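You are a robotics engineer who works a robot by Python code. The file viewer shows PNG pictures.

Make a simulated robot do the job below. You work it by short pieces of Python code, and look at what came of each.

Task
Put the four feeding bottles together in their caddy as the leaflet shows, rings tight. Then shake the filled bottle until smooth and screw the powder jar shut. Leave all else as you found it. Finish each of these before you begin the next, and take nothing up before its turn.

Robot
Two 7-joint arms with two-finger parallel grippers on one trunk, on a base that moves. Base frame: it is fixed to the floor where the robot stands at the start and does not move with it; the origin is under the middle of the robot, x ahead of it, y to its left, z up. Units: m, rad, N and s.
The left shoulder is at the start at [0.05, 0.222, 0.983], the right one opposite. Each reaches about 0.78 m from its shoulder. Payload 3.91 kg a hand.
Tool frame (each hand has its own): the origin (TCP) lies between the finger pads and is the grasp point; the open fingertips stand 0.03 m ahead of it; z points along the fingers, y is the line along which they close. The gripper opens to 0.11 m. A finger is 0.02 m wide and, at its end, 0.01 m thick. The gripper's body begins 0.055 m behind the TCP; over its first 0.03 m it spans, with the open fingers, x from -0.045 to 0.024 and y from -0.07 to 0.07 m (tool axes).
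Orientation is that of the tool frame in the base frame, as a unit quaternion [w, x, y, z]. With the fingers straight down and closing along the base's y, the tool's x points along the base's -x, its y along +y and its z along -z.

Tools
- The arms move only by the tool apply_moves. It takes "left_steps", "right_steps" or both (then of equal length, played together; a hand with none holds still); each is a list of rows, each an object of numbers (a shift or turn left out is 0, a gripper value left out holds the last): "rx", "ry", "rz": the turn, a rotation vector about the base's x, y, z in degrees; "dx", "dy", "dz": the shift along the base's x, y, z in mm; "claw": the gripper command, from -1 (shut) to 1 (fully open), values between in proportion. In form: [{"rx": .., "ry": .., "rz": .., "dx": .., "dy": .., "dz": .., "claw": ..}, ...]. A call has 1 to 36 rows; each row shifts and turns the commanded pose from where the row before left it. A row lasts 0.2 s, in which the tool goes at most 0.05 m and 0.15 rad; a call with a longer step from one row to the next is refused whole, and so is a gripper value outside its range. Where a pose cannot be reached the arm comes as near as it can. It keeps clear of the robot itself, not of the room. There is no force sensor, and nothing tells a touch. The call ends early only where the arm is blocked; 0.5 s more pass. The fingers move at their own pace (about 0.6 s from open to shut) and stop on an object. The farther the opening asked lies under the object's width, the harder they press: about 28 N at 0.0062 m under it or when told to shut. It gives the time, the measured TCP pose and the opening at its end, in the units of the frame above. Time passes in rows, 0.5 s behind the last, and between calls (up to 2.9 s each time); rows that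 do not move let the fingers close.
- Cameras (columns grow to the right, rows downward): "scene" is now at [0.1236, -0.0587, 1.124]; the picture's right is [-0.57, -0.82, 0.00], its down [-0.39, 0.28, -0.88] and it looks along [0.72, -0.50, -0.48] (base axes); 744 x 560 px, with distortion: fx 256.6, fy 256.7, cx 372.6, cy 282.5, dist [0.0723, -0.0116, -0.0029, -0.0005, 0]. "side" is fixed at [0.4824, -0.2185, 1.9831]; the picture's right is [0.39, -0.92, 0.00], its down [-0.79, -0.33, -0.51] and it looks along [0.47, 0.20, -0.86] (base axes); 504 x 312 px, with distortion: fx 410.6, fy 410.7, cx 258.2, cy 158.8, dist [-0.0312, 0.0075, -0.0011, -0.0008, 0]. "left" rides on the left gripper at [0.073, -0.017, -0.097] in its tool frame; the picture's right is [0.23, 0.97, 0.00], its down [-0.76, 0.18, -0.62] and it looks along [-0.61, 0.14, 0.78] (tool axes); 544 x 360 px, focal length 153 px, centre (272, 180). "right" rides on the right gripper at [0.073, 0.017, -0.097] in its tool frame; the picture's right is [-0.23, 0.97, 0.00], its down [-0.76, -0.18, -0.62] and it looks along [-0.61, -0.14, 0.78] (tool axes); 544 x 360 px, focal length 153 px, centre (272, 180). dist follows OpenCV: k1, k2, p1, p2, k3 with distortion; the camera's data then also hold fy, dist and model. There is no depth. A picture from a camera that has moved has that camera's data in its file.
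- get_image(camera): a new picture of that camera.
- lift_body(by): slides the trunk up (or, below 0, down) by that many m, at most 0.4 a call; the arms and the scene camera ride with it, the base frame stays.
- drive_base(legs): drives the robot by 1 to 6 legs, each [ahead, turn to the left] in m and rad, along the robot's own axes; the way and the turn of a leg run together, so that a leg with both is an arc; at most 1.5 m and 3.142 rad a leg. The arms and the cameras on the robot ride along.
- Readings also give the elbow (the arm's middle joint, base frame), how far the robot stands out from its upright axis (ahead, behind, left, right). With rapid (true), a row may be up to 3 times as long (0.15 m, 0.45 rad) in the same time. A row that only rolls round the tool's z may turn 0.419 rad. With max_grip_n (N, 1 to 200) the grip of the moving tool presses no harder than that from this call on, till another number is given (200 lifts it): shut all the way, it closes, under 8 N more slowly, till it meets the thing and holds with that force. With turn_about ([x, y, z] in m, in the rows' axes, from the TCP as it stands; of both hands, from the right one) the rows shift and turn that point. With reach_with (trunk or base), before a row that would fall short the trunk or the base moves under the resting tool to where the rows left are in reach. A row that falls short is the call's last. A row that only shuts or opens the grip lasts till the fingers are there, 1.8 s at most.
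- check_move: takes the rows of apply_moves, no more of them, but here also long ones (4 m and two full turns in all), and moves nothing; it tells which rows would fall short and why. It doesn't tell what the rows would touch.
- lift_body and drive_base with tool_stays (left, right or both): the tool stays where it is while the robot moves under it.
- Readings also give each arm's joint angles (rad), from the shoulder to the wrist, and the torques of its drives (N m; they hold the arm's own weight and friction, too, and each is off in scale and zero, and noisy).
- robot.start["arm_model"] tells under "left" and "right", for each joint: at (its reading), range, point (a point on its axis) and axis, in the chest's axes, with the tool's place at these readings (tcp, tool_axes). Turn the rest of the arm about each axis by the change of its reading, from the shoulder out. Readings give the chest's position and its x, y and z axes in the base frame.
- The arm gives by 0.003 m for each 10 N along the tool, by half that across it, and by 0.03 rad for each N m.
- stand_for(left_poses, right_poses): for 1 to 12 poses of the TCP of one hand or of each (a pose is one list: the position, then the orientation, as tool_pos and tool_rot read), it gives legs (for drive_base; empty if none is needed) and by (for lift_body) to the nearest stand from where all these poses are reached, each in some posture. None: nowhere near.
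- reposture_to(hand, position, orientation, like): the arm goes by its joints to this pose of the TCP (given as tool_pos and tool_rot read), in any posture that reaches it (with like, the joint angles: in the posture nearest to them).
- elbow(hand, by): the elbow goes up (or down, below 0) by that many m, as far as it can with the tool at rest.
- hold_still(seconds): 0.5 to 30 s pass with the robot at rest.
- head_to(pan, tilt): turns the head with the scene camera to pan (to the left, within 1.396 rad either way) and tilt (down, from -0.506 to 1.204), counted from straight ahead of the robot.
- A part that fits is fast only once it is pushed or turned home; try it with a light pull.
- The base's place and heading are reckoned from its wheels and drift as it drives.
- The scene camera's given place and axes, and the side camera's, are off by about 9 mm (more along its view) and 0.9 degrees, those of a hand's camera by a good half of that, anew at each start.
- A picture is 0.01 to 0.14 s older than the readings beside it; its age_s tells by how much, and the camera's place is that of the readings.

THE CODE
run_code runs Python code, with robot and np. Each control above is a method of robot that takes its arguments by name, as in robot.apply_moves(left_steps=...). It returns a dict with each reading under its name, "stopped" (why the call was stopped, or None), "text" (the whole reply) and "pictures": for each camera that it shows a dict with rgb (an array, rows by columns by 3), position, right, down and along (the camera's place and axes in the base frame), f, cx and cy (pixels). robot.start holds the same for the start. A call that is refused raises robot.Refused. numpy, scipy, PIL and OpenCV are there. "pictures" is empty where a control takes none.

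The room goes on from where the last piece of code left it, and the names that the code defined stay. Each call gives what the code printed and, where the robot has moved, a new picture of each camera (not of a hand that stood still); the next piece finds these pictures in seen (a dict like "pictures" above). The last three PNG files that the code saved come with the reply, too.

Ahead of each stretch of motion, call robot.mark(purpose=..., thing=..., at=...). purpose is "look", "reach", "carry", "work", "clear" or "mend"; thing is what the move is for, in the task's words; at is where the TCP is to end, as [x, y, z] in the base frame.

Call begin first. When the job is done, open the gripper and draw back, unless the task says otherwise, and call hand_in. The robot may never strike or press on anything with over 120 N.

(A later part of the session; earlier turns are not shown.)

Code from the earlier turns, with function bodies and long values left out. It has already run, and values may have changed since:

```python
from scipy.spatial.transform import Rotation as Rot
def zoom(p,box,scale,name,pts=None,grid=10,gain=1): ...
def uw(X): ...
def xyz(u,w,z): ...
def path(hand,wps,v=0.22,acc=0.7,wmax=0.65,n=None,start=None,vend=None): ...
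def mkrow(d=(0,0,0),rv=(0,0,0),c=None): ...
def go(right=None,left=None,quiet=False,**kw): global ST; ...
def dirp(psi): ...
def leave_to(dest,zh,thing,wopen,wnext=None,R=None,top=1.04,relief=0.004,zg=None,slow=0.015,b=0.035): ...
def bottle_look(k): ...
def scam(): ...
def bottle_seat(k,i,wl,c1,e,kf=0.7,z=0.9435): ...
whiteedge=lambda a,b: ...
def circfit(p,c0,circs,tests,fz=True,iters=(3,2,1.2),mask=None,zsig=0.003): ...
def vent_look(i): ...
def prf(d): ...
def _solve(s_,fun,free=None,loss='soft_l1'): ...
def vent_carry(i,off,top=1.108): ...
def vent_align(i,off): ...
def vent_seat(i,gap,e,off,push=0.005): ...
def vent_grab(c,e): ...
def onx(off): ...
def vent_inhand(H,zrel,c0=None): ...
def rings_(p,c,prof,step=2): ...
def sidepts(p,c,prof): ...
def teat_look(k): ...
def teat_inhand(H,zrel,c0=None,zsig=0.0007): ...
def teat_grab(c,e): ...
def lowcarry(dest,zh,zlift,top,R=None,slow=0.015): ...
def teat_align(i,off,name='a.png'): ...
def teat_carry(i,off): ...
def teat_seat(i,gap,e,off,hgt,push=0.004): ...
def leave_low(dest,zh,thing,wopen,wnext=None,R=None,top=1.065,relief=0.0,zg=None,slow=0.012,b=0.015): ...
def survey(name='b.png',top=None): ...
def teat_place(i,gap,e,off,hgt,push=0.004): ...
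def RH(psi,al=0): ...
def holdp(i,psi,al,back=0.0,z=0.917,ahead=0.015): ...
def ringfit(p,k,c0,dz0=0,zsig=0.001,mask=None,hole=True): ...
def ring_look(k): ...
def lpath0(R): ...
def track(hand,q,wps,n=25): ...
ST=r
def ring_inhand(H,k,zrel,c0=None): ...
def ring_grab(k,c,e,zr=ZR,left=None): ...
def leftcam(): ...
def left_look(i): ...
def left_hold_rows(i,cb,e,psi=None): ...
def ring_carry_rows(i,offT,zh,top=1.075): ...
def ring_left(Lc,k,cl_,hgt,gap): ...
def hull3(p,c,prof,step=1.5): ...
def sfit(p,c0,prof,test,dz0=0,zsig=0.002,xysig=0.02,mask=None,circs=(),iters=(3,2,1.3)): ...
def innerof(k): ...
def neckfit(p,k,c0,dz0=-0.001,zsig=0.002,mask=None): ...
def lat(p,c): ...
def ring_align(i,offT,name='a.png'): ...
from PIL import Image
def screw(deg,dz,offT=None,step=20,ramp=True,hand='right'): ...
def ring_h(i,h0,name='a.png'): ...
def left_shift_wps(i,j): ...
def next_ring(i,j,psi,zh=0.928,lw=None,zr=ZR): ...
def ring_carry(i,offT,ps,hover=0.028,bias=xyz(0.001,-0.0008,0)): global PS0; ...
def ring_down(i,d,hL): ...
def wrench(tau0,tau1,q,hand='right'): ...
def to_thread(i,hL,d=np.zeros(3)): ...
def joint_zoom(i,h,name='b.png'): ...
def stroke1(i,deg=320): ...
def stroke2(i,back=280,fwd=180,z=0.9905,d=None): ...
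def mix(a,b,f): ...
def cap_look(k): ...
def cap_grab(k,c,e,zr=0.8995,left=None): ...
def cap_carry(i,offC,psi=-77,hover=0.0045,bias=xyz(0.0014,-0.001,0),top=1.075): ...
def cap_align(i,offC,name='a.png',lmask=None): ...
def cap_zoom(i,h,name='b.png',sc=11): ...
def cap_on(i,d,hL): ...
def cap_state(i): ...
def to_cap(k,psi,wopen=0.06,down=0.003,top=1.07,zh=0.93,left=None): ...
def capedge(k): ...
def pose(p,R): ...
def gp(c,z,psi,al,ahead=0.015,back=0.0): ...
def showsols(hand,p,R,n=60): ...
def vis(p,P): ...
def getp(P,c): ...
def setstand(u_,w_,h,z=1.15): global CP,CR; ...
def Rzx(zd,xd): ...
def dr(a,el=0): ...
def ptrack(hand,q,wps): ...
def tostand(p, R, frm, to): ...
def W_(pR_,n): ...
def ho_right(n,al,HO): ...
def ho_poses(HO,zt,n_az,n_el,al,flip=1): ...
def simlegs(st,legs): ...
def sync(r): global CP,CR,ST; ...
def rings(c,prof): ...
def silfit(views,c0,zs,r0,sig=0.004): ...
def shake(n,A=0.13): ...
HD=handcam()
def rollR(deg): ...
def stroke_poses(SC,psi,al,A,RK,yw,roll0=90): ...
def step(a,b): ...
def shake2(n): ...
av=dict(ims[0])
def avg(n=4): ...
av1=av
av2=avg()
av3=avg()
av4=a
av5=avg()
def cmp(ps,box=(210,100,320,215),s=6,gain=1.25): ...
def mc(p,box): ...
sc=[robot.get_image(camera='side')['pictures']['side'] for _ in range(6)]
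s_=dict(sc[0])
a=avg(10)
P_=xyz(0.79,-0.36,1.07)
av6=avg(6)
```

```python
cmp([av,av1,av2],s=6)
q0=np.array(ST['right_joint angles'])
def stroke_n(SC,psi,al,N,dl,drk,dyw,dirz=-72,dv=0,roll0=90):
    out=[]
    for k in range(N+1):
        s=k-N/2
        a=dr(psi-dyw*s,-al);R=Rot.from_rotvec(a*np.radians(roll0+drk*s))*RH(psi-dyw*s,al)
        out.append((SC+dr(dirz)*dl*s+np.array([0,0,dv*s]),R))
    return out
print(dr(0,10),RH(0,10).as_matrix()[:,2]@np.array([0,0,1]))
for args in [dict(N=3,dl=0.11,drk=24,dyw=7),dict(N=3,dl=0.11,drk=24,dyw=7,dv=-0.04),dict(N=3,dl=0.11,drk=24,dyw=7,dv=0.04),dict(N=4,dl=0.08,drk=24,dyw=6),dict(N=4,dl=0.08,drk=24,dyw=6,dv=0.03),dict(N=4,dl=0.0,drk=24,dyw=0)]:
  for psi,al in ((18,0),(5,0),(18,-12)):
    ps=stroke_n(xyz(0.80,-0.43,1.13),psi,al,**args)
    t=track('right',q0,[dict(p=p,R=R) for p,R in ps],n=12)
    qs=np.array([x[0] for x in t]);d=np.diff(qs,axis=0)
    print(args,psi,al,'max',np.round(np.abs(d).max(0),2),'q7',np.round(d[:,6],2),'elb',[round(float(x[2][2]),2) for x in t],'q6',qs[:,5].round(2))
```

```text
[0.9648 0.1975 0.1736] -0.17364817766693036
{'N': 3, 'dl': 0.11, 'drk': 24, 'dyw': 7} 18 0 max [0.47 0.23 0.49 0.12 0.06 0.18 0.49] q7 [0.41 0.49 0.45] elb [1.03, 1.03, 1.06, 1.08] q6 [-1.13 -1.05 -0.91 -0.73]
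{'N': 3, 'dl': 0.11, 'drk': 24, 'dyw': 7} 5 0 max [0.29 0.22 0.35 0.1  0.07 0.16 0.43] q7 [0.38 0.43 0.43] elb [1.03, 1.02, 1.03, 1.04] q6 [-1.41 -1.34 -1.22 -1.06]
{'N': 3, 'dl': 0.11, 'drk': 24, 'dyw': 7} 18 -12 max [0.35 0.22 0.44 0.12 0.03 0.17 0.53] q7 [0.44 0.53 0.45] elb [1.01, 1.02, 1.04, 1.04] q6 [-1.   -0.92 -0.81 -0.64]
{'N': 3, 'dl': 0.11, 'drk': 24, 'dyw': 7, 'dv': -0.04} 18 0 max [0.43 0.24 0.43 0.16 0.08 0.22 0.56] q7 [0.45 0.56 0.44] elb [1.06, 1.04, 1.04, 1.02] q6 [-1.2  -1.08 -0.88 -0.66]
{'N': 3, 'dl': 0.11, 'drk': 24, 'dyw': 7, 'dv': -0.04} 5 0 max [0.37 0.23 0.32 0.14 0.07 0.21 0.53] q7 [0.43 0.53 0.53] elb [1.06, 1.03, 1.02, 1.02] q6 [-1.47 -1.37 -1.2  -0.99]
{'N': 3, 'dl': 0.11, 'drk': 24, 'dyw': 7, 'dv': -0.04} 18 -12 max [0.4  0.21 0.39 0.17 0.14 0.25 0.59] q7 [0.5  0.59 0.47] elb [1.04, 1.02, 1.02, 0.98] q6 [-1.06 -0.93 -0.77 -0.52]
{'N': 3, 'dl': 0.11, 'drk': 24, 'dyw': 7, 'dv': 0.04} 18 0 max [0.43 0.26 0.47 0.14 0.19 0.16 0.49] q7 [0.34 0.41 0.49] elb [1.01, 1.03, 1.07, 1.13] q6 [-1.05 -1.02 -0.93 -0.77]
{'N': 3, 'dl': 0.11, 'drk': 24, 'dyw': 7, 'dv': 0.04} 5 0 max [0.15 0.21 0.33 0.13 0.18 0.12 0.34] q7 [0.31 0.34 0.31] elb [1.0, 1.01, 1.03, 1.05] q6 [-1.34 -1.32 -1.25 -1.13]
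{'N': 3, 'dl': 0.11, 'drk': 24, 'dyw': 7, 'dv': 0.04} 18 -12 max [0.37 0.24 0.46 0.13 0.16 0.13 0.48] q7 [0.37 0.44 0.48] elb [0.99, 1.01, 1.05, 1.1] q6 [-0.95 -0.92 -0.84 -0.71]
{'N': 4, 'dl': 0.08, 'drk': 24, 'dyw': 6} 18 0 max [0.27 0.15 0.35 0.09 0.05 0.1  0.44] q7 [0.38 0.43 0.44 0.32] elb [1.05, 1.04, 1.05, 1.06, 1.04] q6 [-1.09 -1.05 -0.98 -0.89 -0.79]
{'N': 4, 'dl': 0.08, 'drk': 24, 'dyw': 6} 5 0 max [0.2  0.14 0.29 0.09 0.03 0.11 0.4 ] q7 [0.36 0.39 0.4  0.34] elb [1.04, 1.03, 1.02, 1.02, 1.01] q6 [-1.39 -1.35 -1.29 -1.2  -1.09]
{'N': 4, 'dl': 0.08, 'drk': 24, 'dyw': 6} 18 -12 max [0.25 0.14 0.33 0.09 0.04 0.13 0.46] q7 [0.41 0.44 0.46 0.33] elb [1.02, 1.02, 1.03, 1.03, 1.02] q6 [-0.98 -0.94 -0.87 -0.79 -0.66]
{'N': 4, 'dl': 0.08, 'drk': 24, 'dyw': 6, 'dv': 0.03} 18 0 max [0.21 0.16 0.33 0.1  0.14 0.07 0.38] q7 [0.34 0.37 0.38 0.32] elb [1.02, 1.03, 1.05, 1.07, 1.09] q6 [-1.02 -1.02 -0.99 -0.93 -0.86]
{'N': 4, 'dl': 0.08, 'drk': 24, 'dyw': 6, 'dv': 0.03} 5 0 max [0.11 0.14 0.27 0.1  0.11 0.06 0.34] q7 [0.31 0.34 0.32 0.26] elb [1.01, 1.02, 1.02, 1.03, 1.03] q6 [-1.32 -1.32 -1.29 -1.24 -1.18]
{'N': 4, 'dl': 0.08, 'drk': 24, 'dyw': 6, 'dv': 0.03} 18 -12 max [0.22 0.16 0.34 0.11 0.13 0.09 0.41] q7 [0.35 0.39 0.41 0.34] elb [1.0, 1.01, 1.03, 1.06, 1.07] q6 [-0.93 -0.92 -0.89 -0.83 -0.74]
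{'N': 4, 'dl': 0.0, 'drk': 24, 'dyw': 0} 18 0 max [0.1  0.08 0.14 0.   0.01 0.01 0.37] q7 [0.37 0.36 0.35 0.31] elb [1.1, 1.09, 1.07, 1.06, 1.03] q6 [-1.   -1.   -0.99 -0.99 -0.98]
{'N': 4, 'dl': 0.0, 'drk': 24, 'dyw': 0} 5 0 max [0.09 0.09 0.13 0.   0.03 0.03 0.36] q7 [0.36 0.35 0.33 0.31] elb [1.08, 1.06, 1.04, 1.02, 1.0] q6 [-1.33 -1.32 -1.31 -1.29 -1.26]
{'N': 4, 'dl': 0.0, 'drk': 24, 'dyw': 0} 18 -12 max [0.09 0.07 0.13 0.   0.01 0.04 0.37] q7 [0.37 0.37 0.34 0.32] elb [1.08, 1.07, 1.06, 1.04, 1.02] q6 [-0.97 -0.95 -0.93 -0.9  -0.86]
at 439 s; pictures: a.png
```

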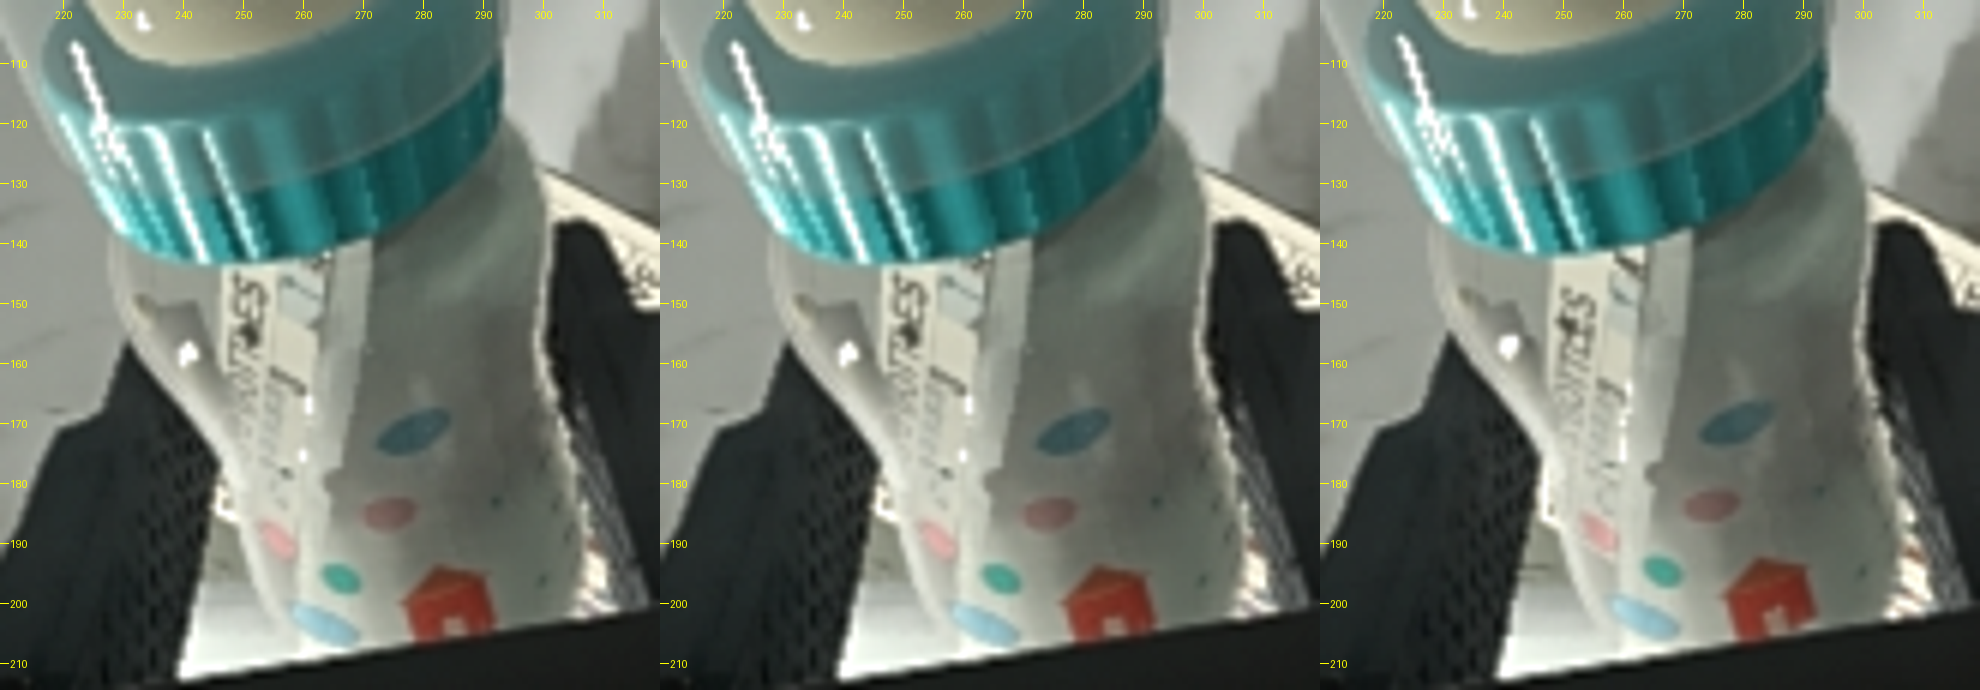

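```python
ps4=stroke_n(xyz(0.80,-0.43,1.13),12,0,N=4,dl=0.095,drk=24,dyw=6,dv=0.02)
t=track('right',q0,[dict(p=p,R=R) for p,R in ps4+ps4[::-1][1:]+ps4[1:]+ps4[::-1][1:]],n=10)
qs=np.array([x[0] for x in t]);print(np.round(np.abs(np.diff(qs,axis=0)).max(0),2),[round(float(x[2][2]),2) for x in t],qs[:,6].round(2),max(x[1] for x in t))
FW=[step(ps4[i],ps4[i+1]) for i in range(4)];BW=[step(ps4[i+1],ps4[i]) for i in range(3,-1,-1)]
pre=path('right',[dict(p=ps4[0][0],R=ps4[0][1])],v=0.3,wmax=1.3);print(len(pre))
robot.mark(purpose='work',thing='filled bottle (shake until smooth)',at=[float(x) for x in ps4[0][0]])
r=go(pre+(FW+BW)*3,rapid=True);print(uw(r['right_elbow']) if 'right_elbow' in r else [k for k in r])
r=go((FW+BW)*3,rapid=True)
av7=avg(6);cmp([av6,av7],s=8)
```

```text
[0.26 0.2  0.39 0.13 0.12 0.12 0.41] [1.02, 1.02, 1.03, 1.05, 1.05, 1.05, 1.03, 1.02, 1.02, 1.02, 1.03, 1.06, 1.06, 1.06, 1.04, 1.02, 1.02] [-1.13 -0.79 -0.41 -0.01  0.27  0.   -0.4  -0.78 -1.12 -0.78 -0.4   0.01  0.32  0.03 -0.38 -0.77 -1.11] 0.0002
5
right t 445.6 uwz [ 0.7415 -0.2486  1.0894] err mm [ 0.2  0.7 -0.6] deg [-0.09 -0.26  0.24] width 0.0493 q [0.904, 0.602, -0.997, 1.948, -0.342, -1.21, -1.182] tau [12.94, 1.66, 6.36, 3.28, -0.98, 0.57, -0.04] chest z 1.1574
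[ 0.5605 -0.602   1.0084]
right t 451.0 uwz [ 0.7407 -0.2425  1.0875] err mm [-0.6  6.8 -2.5] deg [-0.1  -0.43 -0.01] width 0.0493 q [0.93, 0.588, -1.03, 1.925, -0.349, -1.222, -1.157] tau [13.34, 1.59, 6.47, 2.91, -0.99, 0.58, -0.09] chest z 1.1574
at 451 s; pictures: scene, right, side, a.png
```

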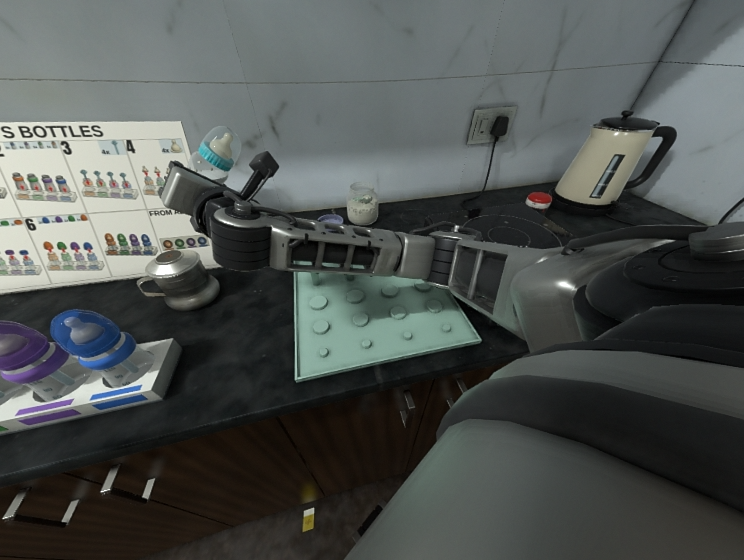

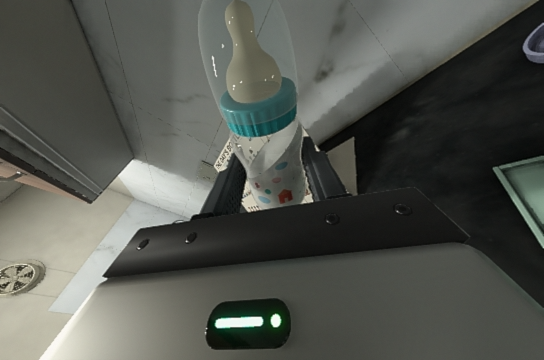

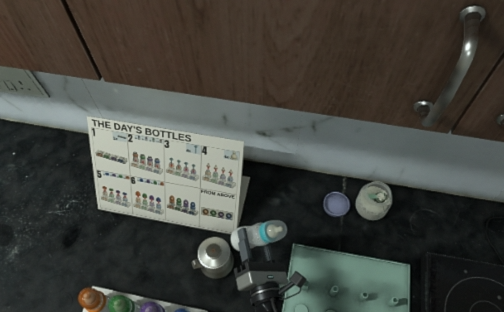

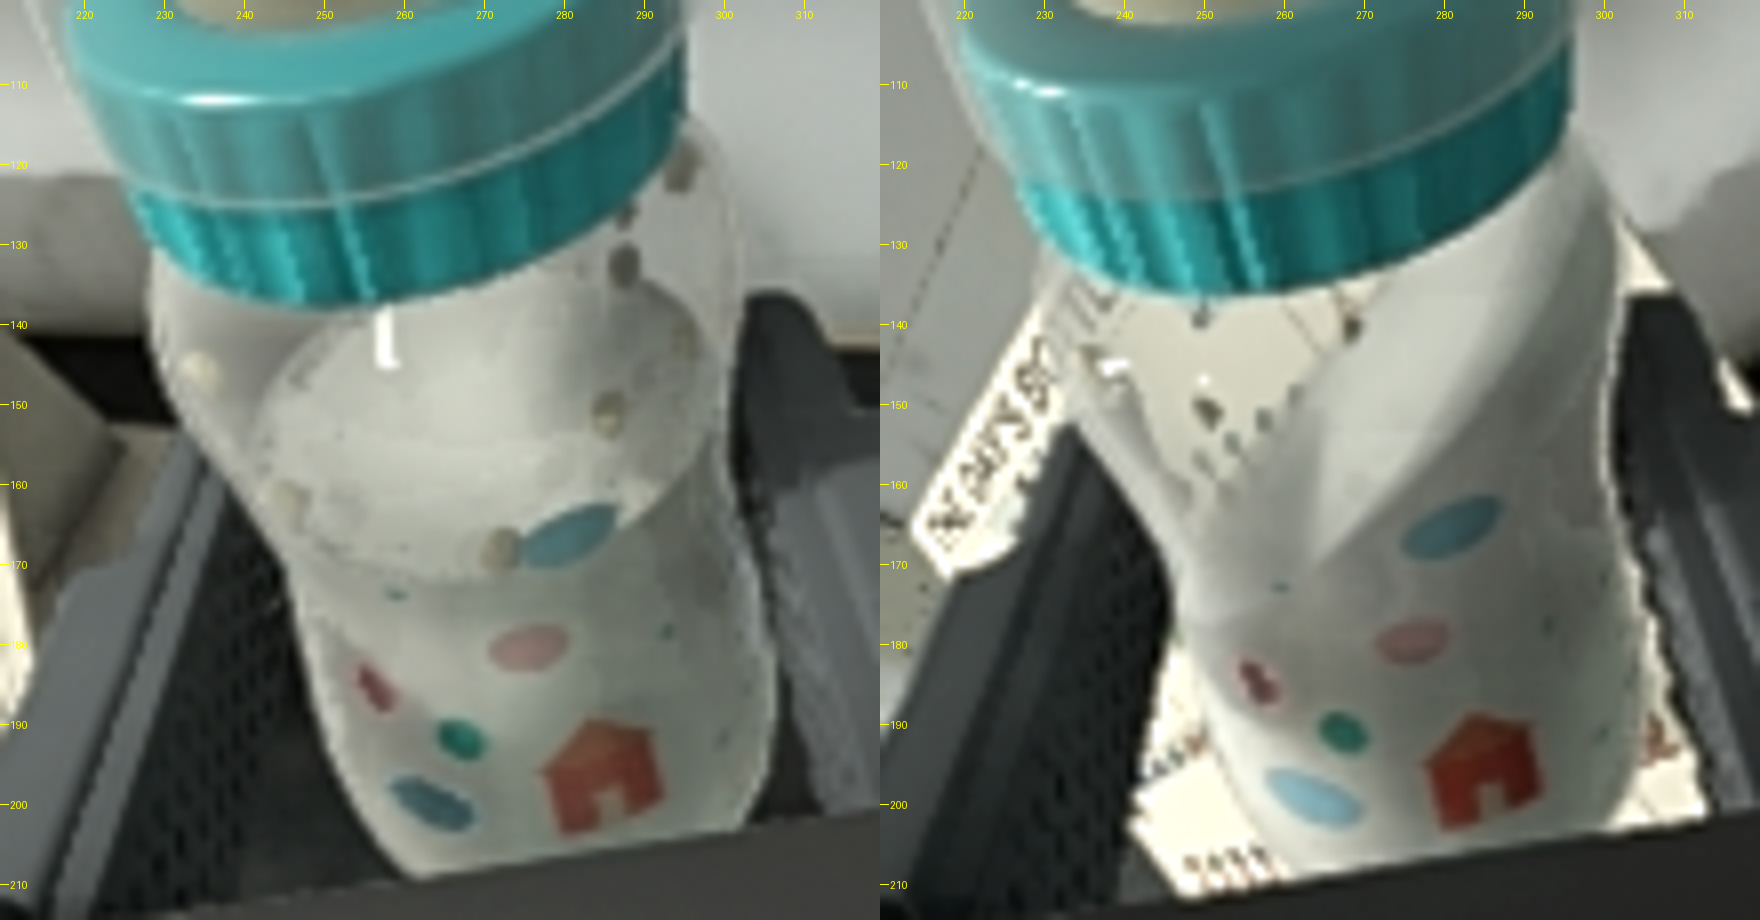

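```python
r=go((FW+BW)*3,rapid=True);print(uw(r['right_elbow']))
r=go((FW+BW)*3,rapid=True);print(uw(r['right_elbow']))
av8=avg(6);cmp([av7,av8],s=8)
```

```text
right t 456.6 uwz [ 0.7442 -0.246   1.097 ] err mm [2.9 3.3 7. ] deg [ 0.02 -0.52  0.05] width 0.0493 q [0.918, 0.586, -0.983, 1.929, -0.335, -1.204, -1.196] tau [13.11, 1.48, 6.38, 3.35, -0.98, 0.62, -0.09] chest z 1.1571
[ 0.5627 -0.5984  1.0073]
right t 462.1 uwz [ 0.738  -0.2512  1.0877] err mm [-3.3 -1.9 -2.3] deg [-0.09 -0.26  0.24] width 0.049 q [0.913, 0.611, -1.016, 1.958, -0.346, -1.223, -1.166] tau [12.9, 1.84, 6.34, 3.27, -0.95, 0.59, -0.01] chest z 1.1569
[ 0.5649 -0.6052  1.0083]
at 462 s; pictures: scene, right, side, a.png
```

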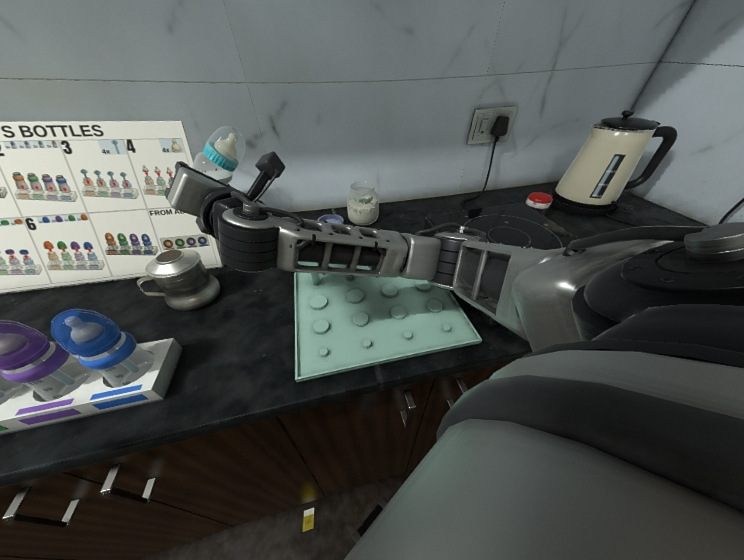

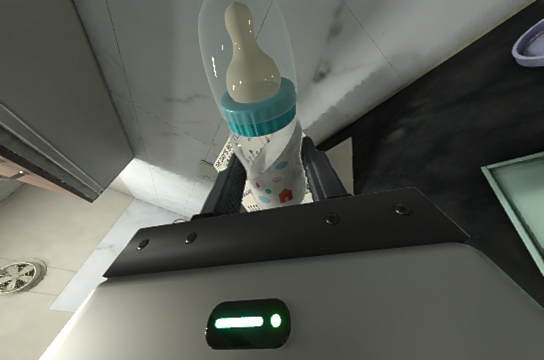

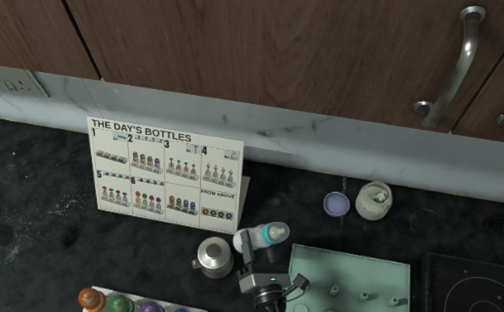

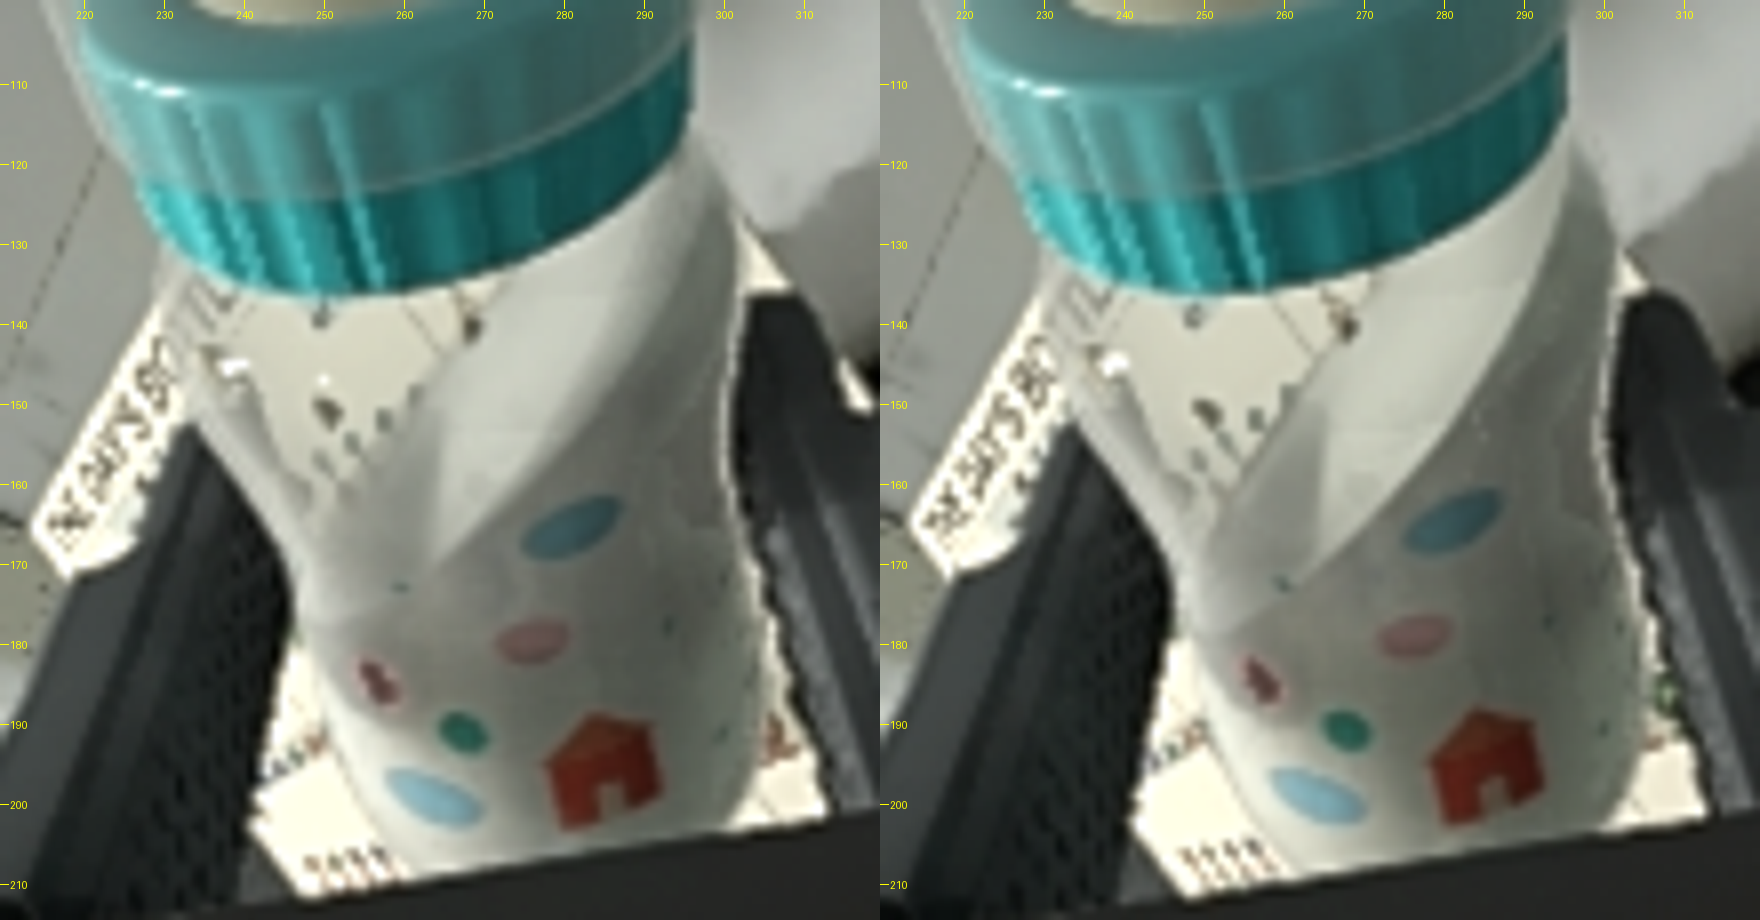

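```python
q0=np.array(ST['right_joint angles'])
for roll0 in (0,90):
 for psi,dirz in ((12,-78),(20,-70),(28,-62)):
  for drk,dyw in ((0,24),(10,22),(17,18),(0,14)):
    ps=stroke_n(xyz(0.80,-0.42,1.10),psi,0,N=1,dl=0.148,drk=drk,dyw=dyw,dirz=dirz,roll0=roll0)
    t=track('right',q0,[dict(p=p,R=R) for p,R in ps+ps],n=10)
    qs=np.array([x[0] for x in t]);print(roll0,psi,drk,dyw,np.round(qs[3]-qs[2],2),'q6',qs[2:,5],'elb',round(float(t[-1][2][2]),2))
```

```text
0 12 0 24 [-0.07  0.23  0.05  0.03  0.   -0.25  0.1 ] q6 [-1.03 -1.28] elb 1.1
0 12 10 22 [-0.11  0.25  0.09  0.04  0.   -0.2   0.27] q6 [-1.06 -1.26] elb 1.1
0 12 17 18 [-0.13  0.29  0.12  0.05  0.   -0.1   0.39] q6 [-1.11 -1.21] elb 1.11
0 12 0 14 [-0.09  0.34  0.05  0.05  0.02  0.    0.15] q6 [-1.16 -1.16] elb 1.11
0 20 0 24 [-0.06  0.2   0.04 -0.03 -0.01 -0.22  0.11] q6 [-0.84 -1.06] elb 1.11
0 20 10 22 [-0.09  0.21  0.09 -0.03 -0.02 -0.16  0.28] q6 [-0.87 -1.03] elb 1.11
0 20 17 18 [-0.12  0.25  0.1  -0.03 -0.01 -0.05  0.41] q6 [-0.93 -0.98] elb 1.12
0 20 0 14 [-0.07  0.3   0.05 -0.04 -0.01  0.06  0.17] q6 [-0.98 -0.92] elb 1.12
0 28 0 24 [-0.05  0.16  0.04 -0.09 -0.03 -0.19  0.11] q6 [-0.64 -0.83] elb 1.12
0 28 10 22 [-0.08  0.17  0.08 -0.09 -0.02 -0.13  0.28] q6 [-0.67 -0.8 ] elb 1.12
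0 28 17 18 [-0.12  0.2   0.11 -0.11 -0.03 -0.03  0.42] q6 [-0.72 -0.75] elb 1.12
0 28 0 14 [-0.07  0.24  0.05 -0.13 -0.06  0.09  0.18] q6 [-0.78 -0.69] elb 1.13
90 12 0 24 [-0.19  0.2   0.19  0.03 -0.1  -0.23  0.14] q6 [-0.97 -1.2 ] elb 1.01
90 12 10 22 [-0.23  0.18  0.26  0.04 -0.07 -0.17  0.27] q6 [-1.   -1.17] elb 1.01
90 12 17 18 [-0.28  0.21  0.31  0.05 -0.02 -0.08  0.38] q6 [-1.05 -1.13] elb 1.01
90 12 0 14 [-0.24  0.33  0.24  0.05  0.04 -0.01  0.18] q6 [-1.08 -1.09] elb 1.03
90 20 0 24 [-0.19  0.17  0.21 -0.03 -0.12 -0.2   0.18] q6 [-0.8 -1. ] elb 1.03
90 20 10 22 [-0.23  0.16  0.27 -0.03 -0.09 -0.14  0.3 ] q6 [-0.83 -0.97] elb 1.03
90 20 17 18 [-0.29  0.19  0.32 -0.03 -0.04 -0.04  0.39] q6 [-0.88 -0.92] elb 1.03
90 20 0 14 [-0.24  0.3   0.24 -0.04 -0.01  0.05  0.21] q6 [-0.92 -0.87] elb 1.04
90 28 0 24 [-0.2   0.12  0.23 -0.09 -0.16 -0.16  0.18] q6 [-0.62 -0.78] elb 1.04
90 28 10 22 [-0.23  0.11  0.29 -0.09 -0.11 -0.11  0.29] q6 [-0.64 -0.75] elb 1.04
90 28 17 18 [-0.27  0.14  0.33 -0.11 -0.05 -0.01  0.38] q6 [-0.69 -0.7 ] elb 1.05
90 28 0 14 [-0.23  0.24  0.23 -0.13 -0.05  0.1   0.2 ] q6 [-0.75 -0.65] elb 1.06
at 462 s; pictures: none, as the robot has not moved
```

```python
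ps5=stroke_n(xyz(0.80,-0.42,1.10),20,12,N=1,dl=0.148,drk=10,dyw=22,dirz=-70,roll0=0)
F5,B5=step(ps5[0],ps5[1]),step(ps5[1],ps5[0]);print(np.linalg.norm([F5['rx'],F5['ry'],F5['rz']]))
robot.mark(purpose='work',thing='filled bottle (shake until smooth)',at=[float(x) for x in ps5[0][0]])
r=go(path('right',[dict(p=ps5[0][0],R=ps5[0][1])],v=0.3,wmax=1.3),rapid=True)
av9=avg(6)
r=go([F5,B5]*13,rapid=True);print(uw(r['right_elbow']))
av10=avg(6);cmp([av6,av9,av10],s=6)
```

```text
25.967275312015317
right t 463.9 uwz [ 0.7751 -0.3488  1.1014] err mm [0.4 1.7 1.4] deg [-0.02  0.06  0.1 ] width 0.049 q [1.178, 1.105, -1.161, 2.066, 0.239, -0.935, -1.986] tau [11.17, 2.76, 7.37, 1.01, -0.95, 0.4, 0.01] chest z 1.1569
Traceback (most recent call last):
  File "code201", line 6, in <module>
    r=go([F5,B5]*13,rapid=True);print(uw(r['right_elbow']))
  File "code23", line 61, in go
    r=robot.apply_moves(**a,**kw);ST=r
Refused: row 1 steps farther than a row can; nothing moved
at 464 s; pictures: scene, right, side
```

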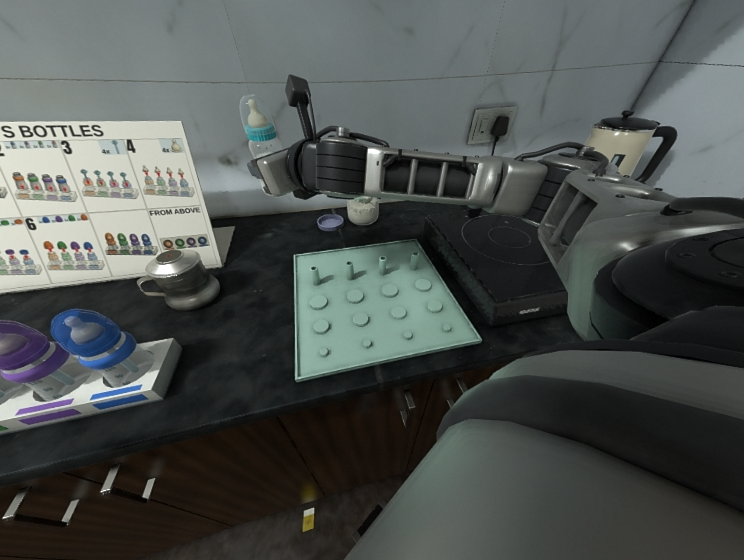

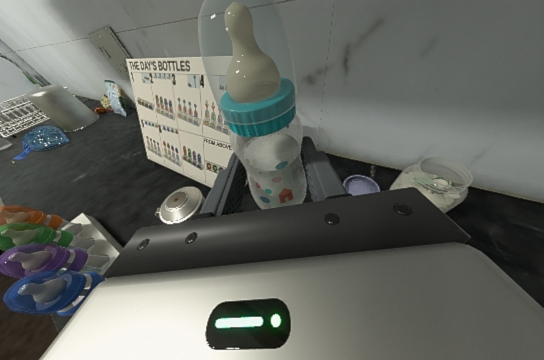

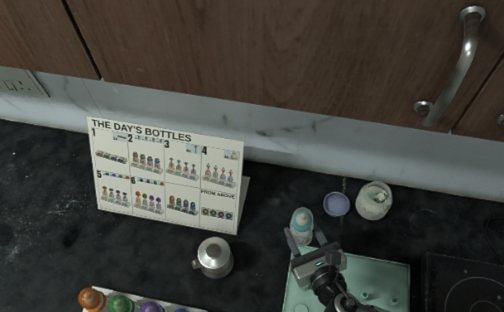

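```python
cmp([av6,av9],s=8)
print('av9 milk',mc(av9,(261,145,273,160)),mc(av9,(284,172,291,180)),'teat',mc(av9,(240,80,260,95)))
```

```text
av9 milk (array([155. , 157.5, 145.1]), array([0.984, 1.   , 0.921])) (array([76.9, 81.5, 73. ]), array([0.943, 1.   , 0.896])) teat (array([110.5, 111.1,  93.8]), array([0.995, 1.   , 0.844]))
at 464 s; pictures: a.png
```

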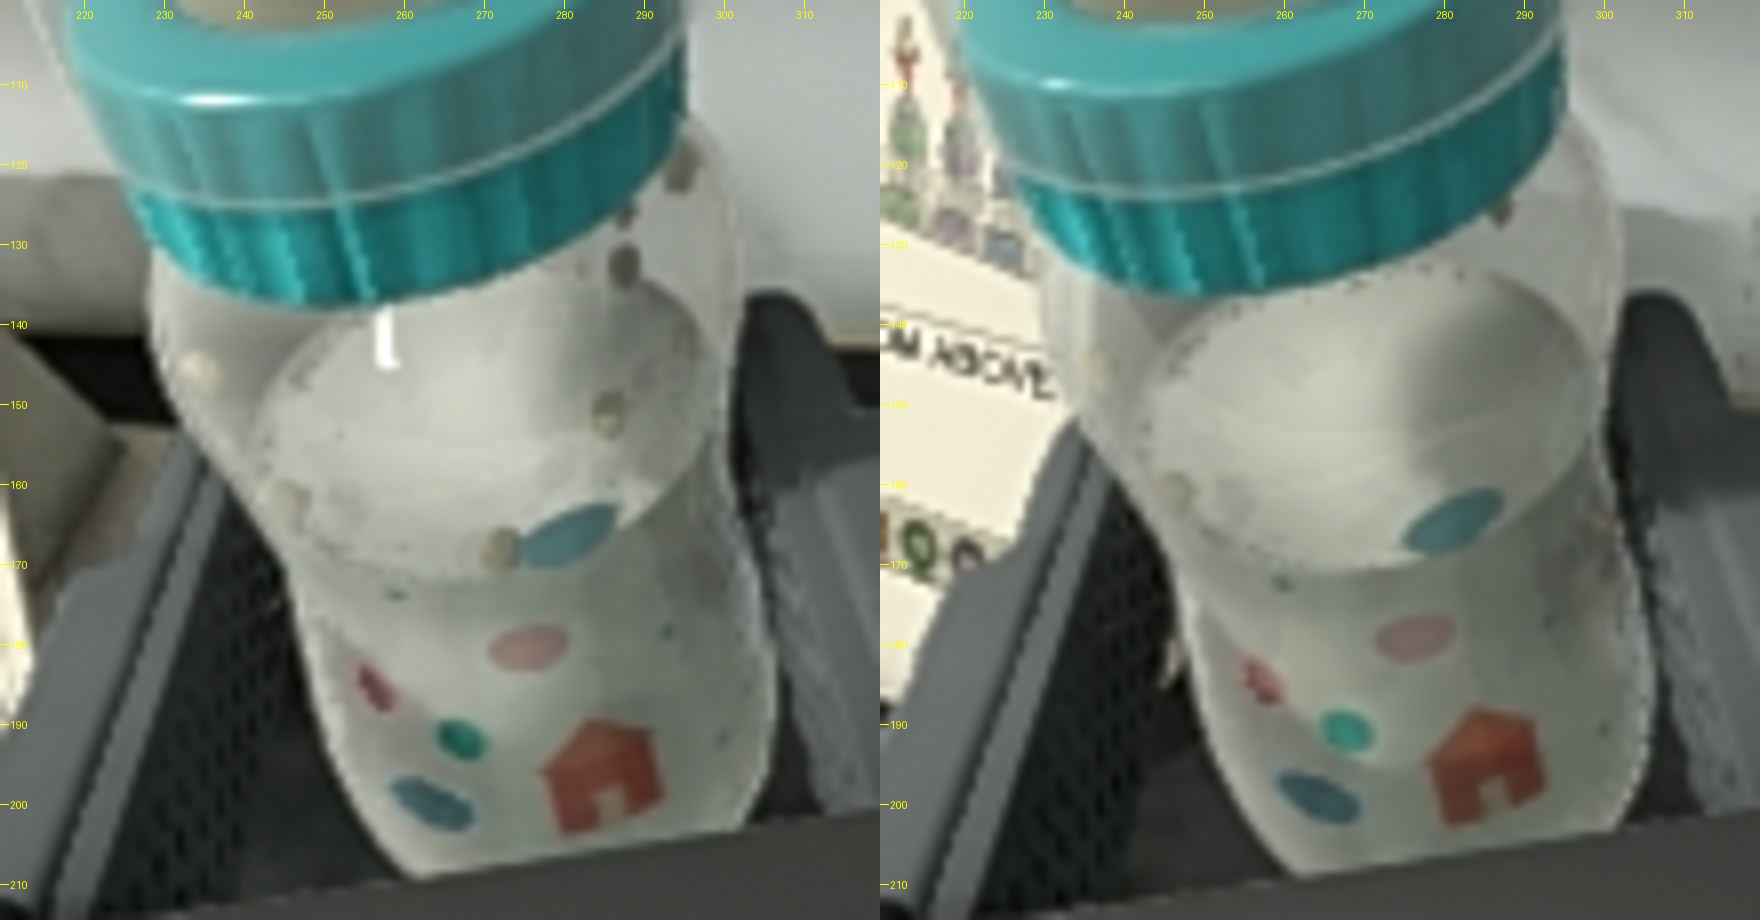

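```python
rv=(ps5[1][1]*ps5[0][1].inv()).as_rotvec()*0.96;d=ps5[1][0]-ps5[0][0]
F5,B5=mkrow(d,rv),mkrow(-d,-rv)
r=go([F5,B5]*13,rapid=True);print(uw(r['right_elbow']))
av10=avg(6);cmp([av9,av10],s=8)
```

```text
right t 470.5 uwz [ 0.7751 -0.3483  1.1059] err mm [0.4 2.2 5.9] deg [-0.06 -0.2   0.02] width 0.0489 q [1.138, 1.087, -1.107, 2.065, 0.241, -0.949, -2.016] tau [12.24, 3.31, 7.31, 1.13, -0.85, 0.52, -0.05] chest z 1.1589
[ 0.5556 -0.7209  1.102 ]
at 471 s; pictures: scene, right, side, a.png
```

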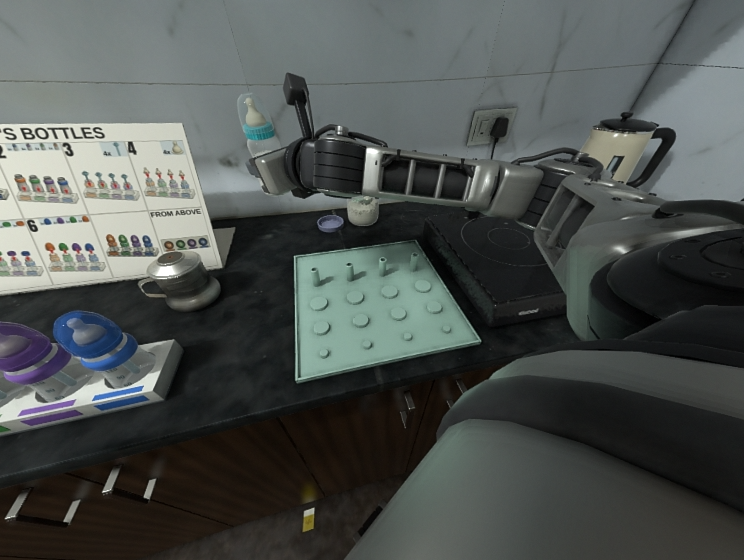

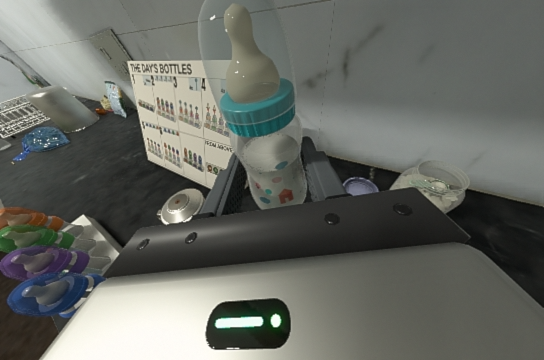

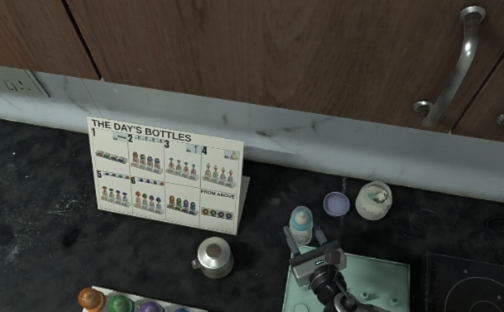

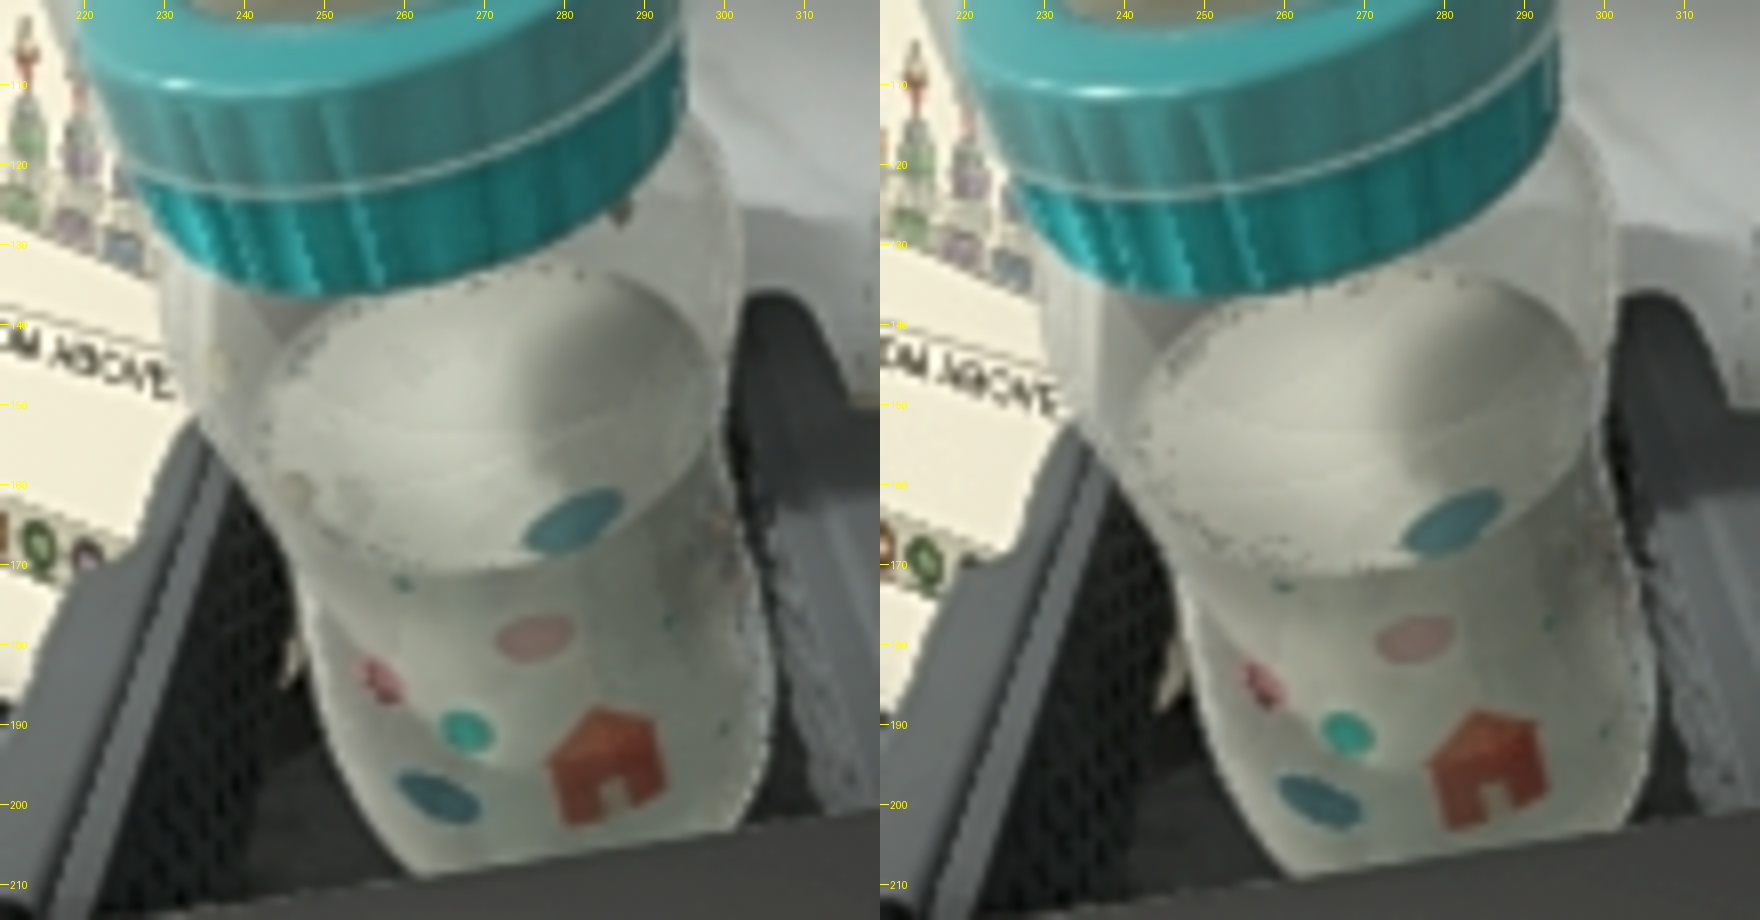

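```python
r=go([F5,B5]*13,rapid=True)
av11=avg(8);cmp([av10,av11],s=8)
for n,p in (('av9',av9),('av10',av10),('av11',av11)): print(n,'milk',mc(p,(255,145,270,160)),mc(p,(284,172,291,180)),'teat',mc(p,(240,80,260,95))[1])
```

```text
right t 476.4 uwz [ 0.7732 -0.3562  1.1047] err mm [-1.5 -5.7  4.7] deg [-0.06 -0.2   0.02] width 0.0487 q [1.082, 1.112, -1.056, 2.082, 0.239, -0.935, -2.03] tau [11.64, 4.25, 7.28, 0.83, -0.84, 0.51, -0.06] chest z 1.1609
av9 milk (array([154.2, 156.6, 144.3]), array([0.985, 1.   , 0.922])) (array([76.9, 81.5, 73. ]), array([0.943, 1.   , 0.896])) teat [0.995 1.    0.844]
av10 milk (array([154.7, 155.3, 142.1]), array([0.996, 1.   , 0.915])) (array([76.7, 80.2, 71.5]), array([0.956, 1.   , 0.892])) teat [0.995 1.    0.843]
av11 milk (array([154.2, 156.9, 141.3]), array([0.983, 1.   , 0.9  ])) (array([77.7, 81.9, 71.6]), array([0.948, 1.   , 0.874])) teat [0.995 1.    0.843]
at 476 s; pictures: scene, right, side, a.png
```

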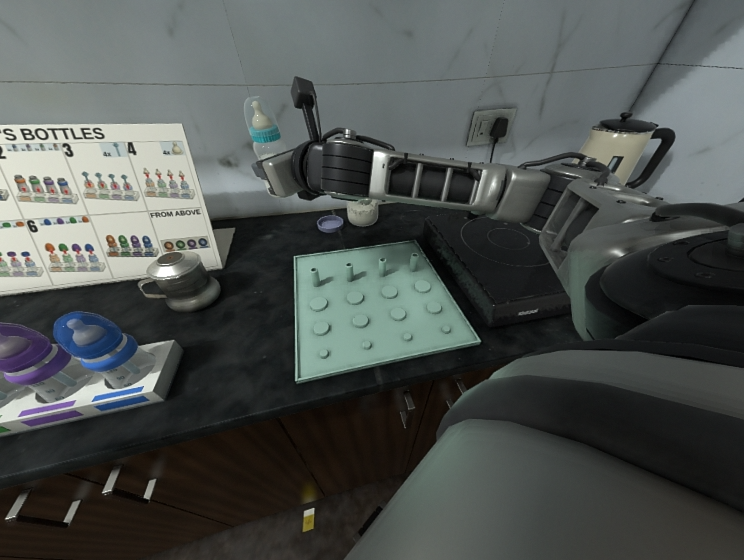

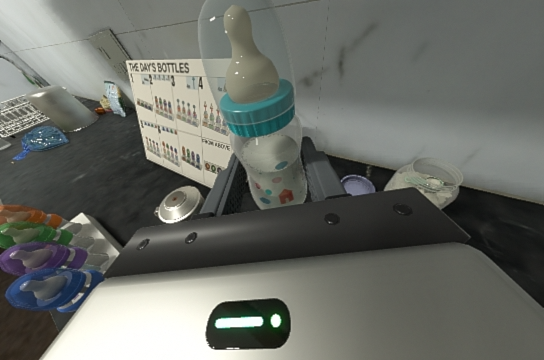

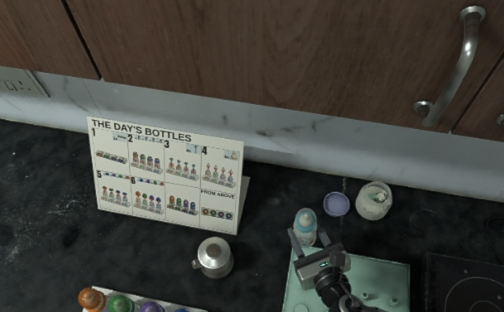

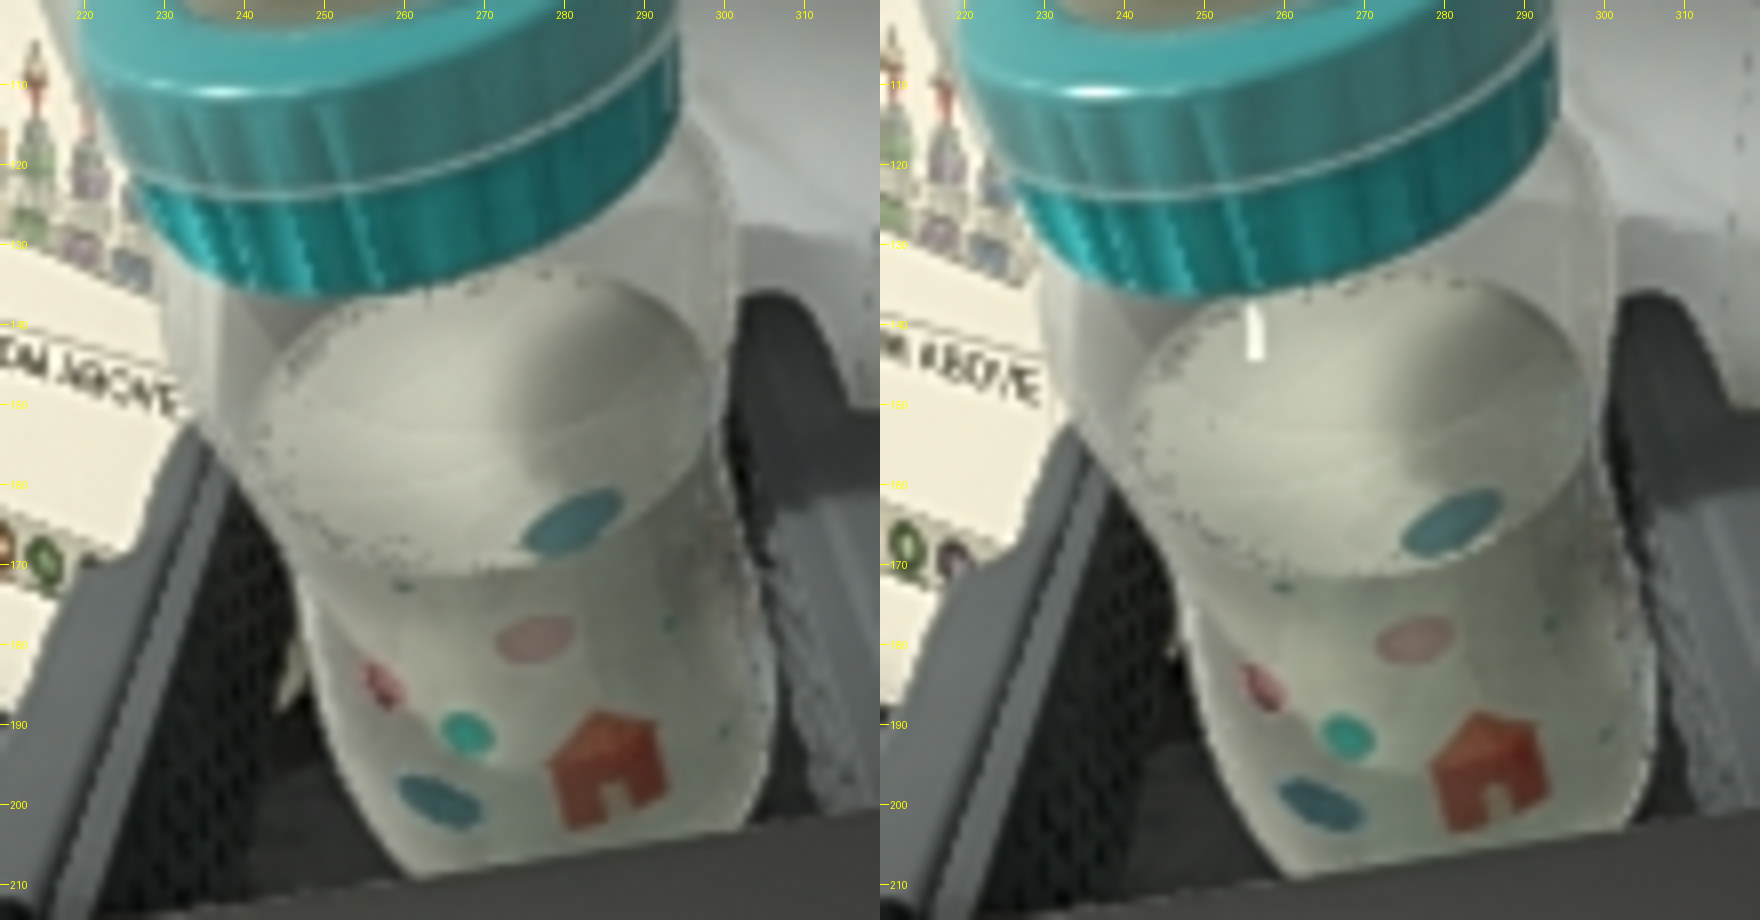

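```python
r=go([F5,B5]*13,rapid=True)
av12=avg(8);cmp([av11,av12],s=8)
for n,p in (('av9',av9),('av10',av10),('av11',av11),('av12',av12)): print(n,'milk',mc(p,(250,147,272,164)),mc(p,(284,172,291,180)),'teat',mc(p,(240,80,260,95))[1])
```

```text
right t 482.1 uwz [ 0.7634 -0.3562  1.0969] err mm [-11.3  -5.7  -3.1] deg [ 0.07 -0.11 -0.18] width 0.0486 q [1.016, 1.098, -1.0, 2.114, 0.215, -0.967, -2.035] tau [10.71, 3.93, 7.41, 1.32, -0.78, 0.54, 0.02] chest z 1.1578
av9 milk (array([148.8, 151.3, 139.4]), array([0.983, 1.   , 0.921])) (array([76.9, 81.5, 73. ]), array([0.943, 1.   , 0.896])) teat [0.995 1.    0.844]
av10 milk (array([150. , 150.7, 137.8]), array([0.995, 1.   , 0.914])) (array([76.7, 80.2, 71.5]), array([0.956, 1.   , 0.892])) teat [0.995 1.    0.843]
av11 milk (array([149.6, 152.4, 137.2]), array([0.981, 1.   , 0.9  ])) (array([77.7, 81.9, 71.6]), array([0.948, 1.   , 0.874])) teat [0.995 1.    0.843]
av12 milk (array([153.2, 155.6, 139.9]), array([0.984, 1.   , 0.899])) (array([76.6, 80.7, 70.5]), array([0.949, 1.   , 0.873])) teat [0.995 1.    0.843]
at 482 s; pictures: scene, right, side, a.png
```

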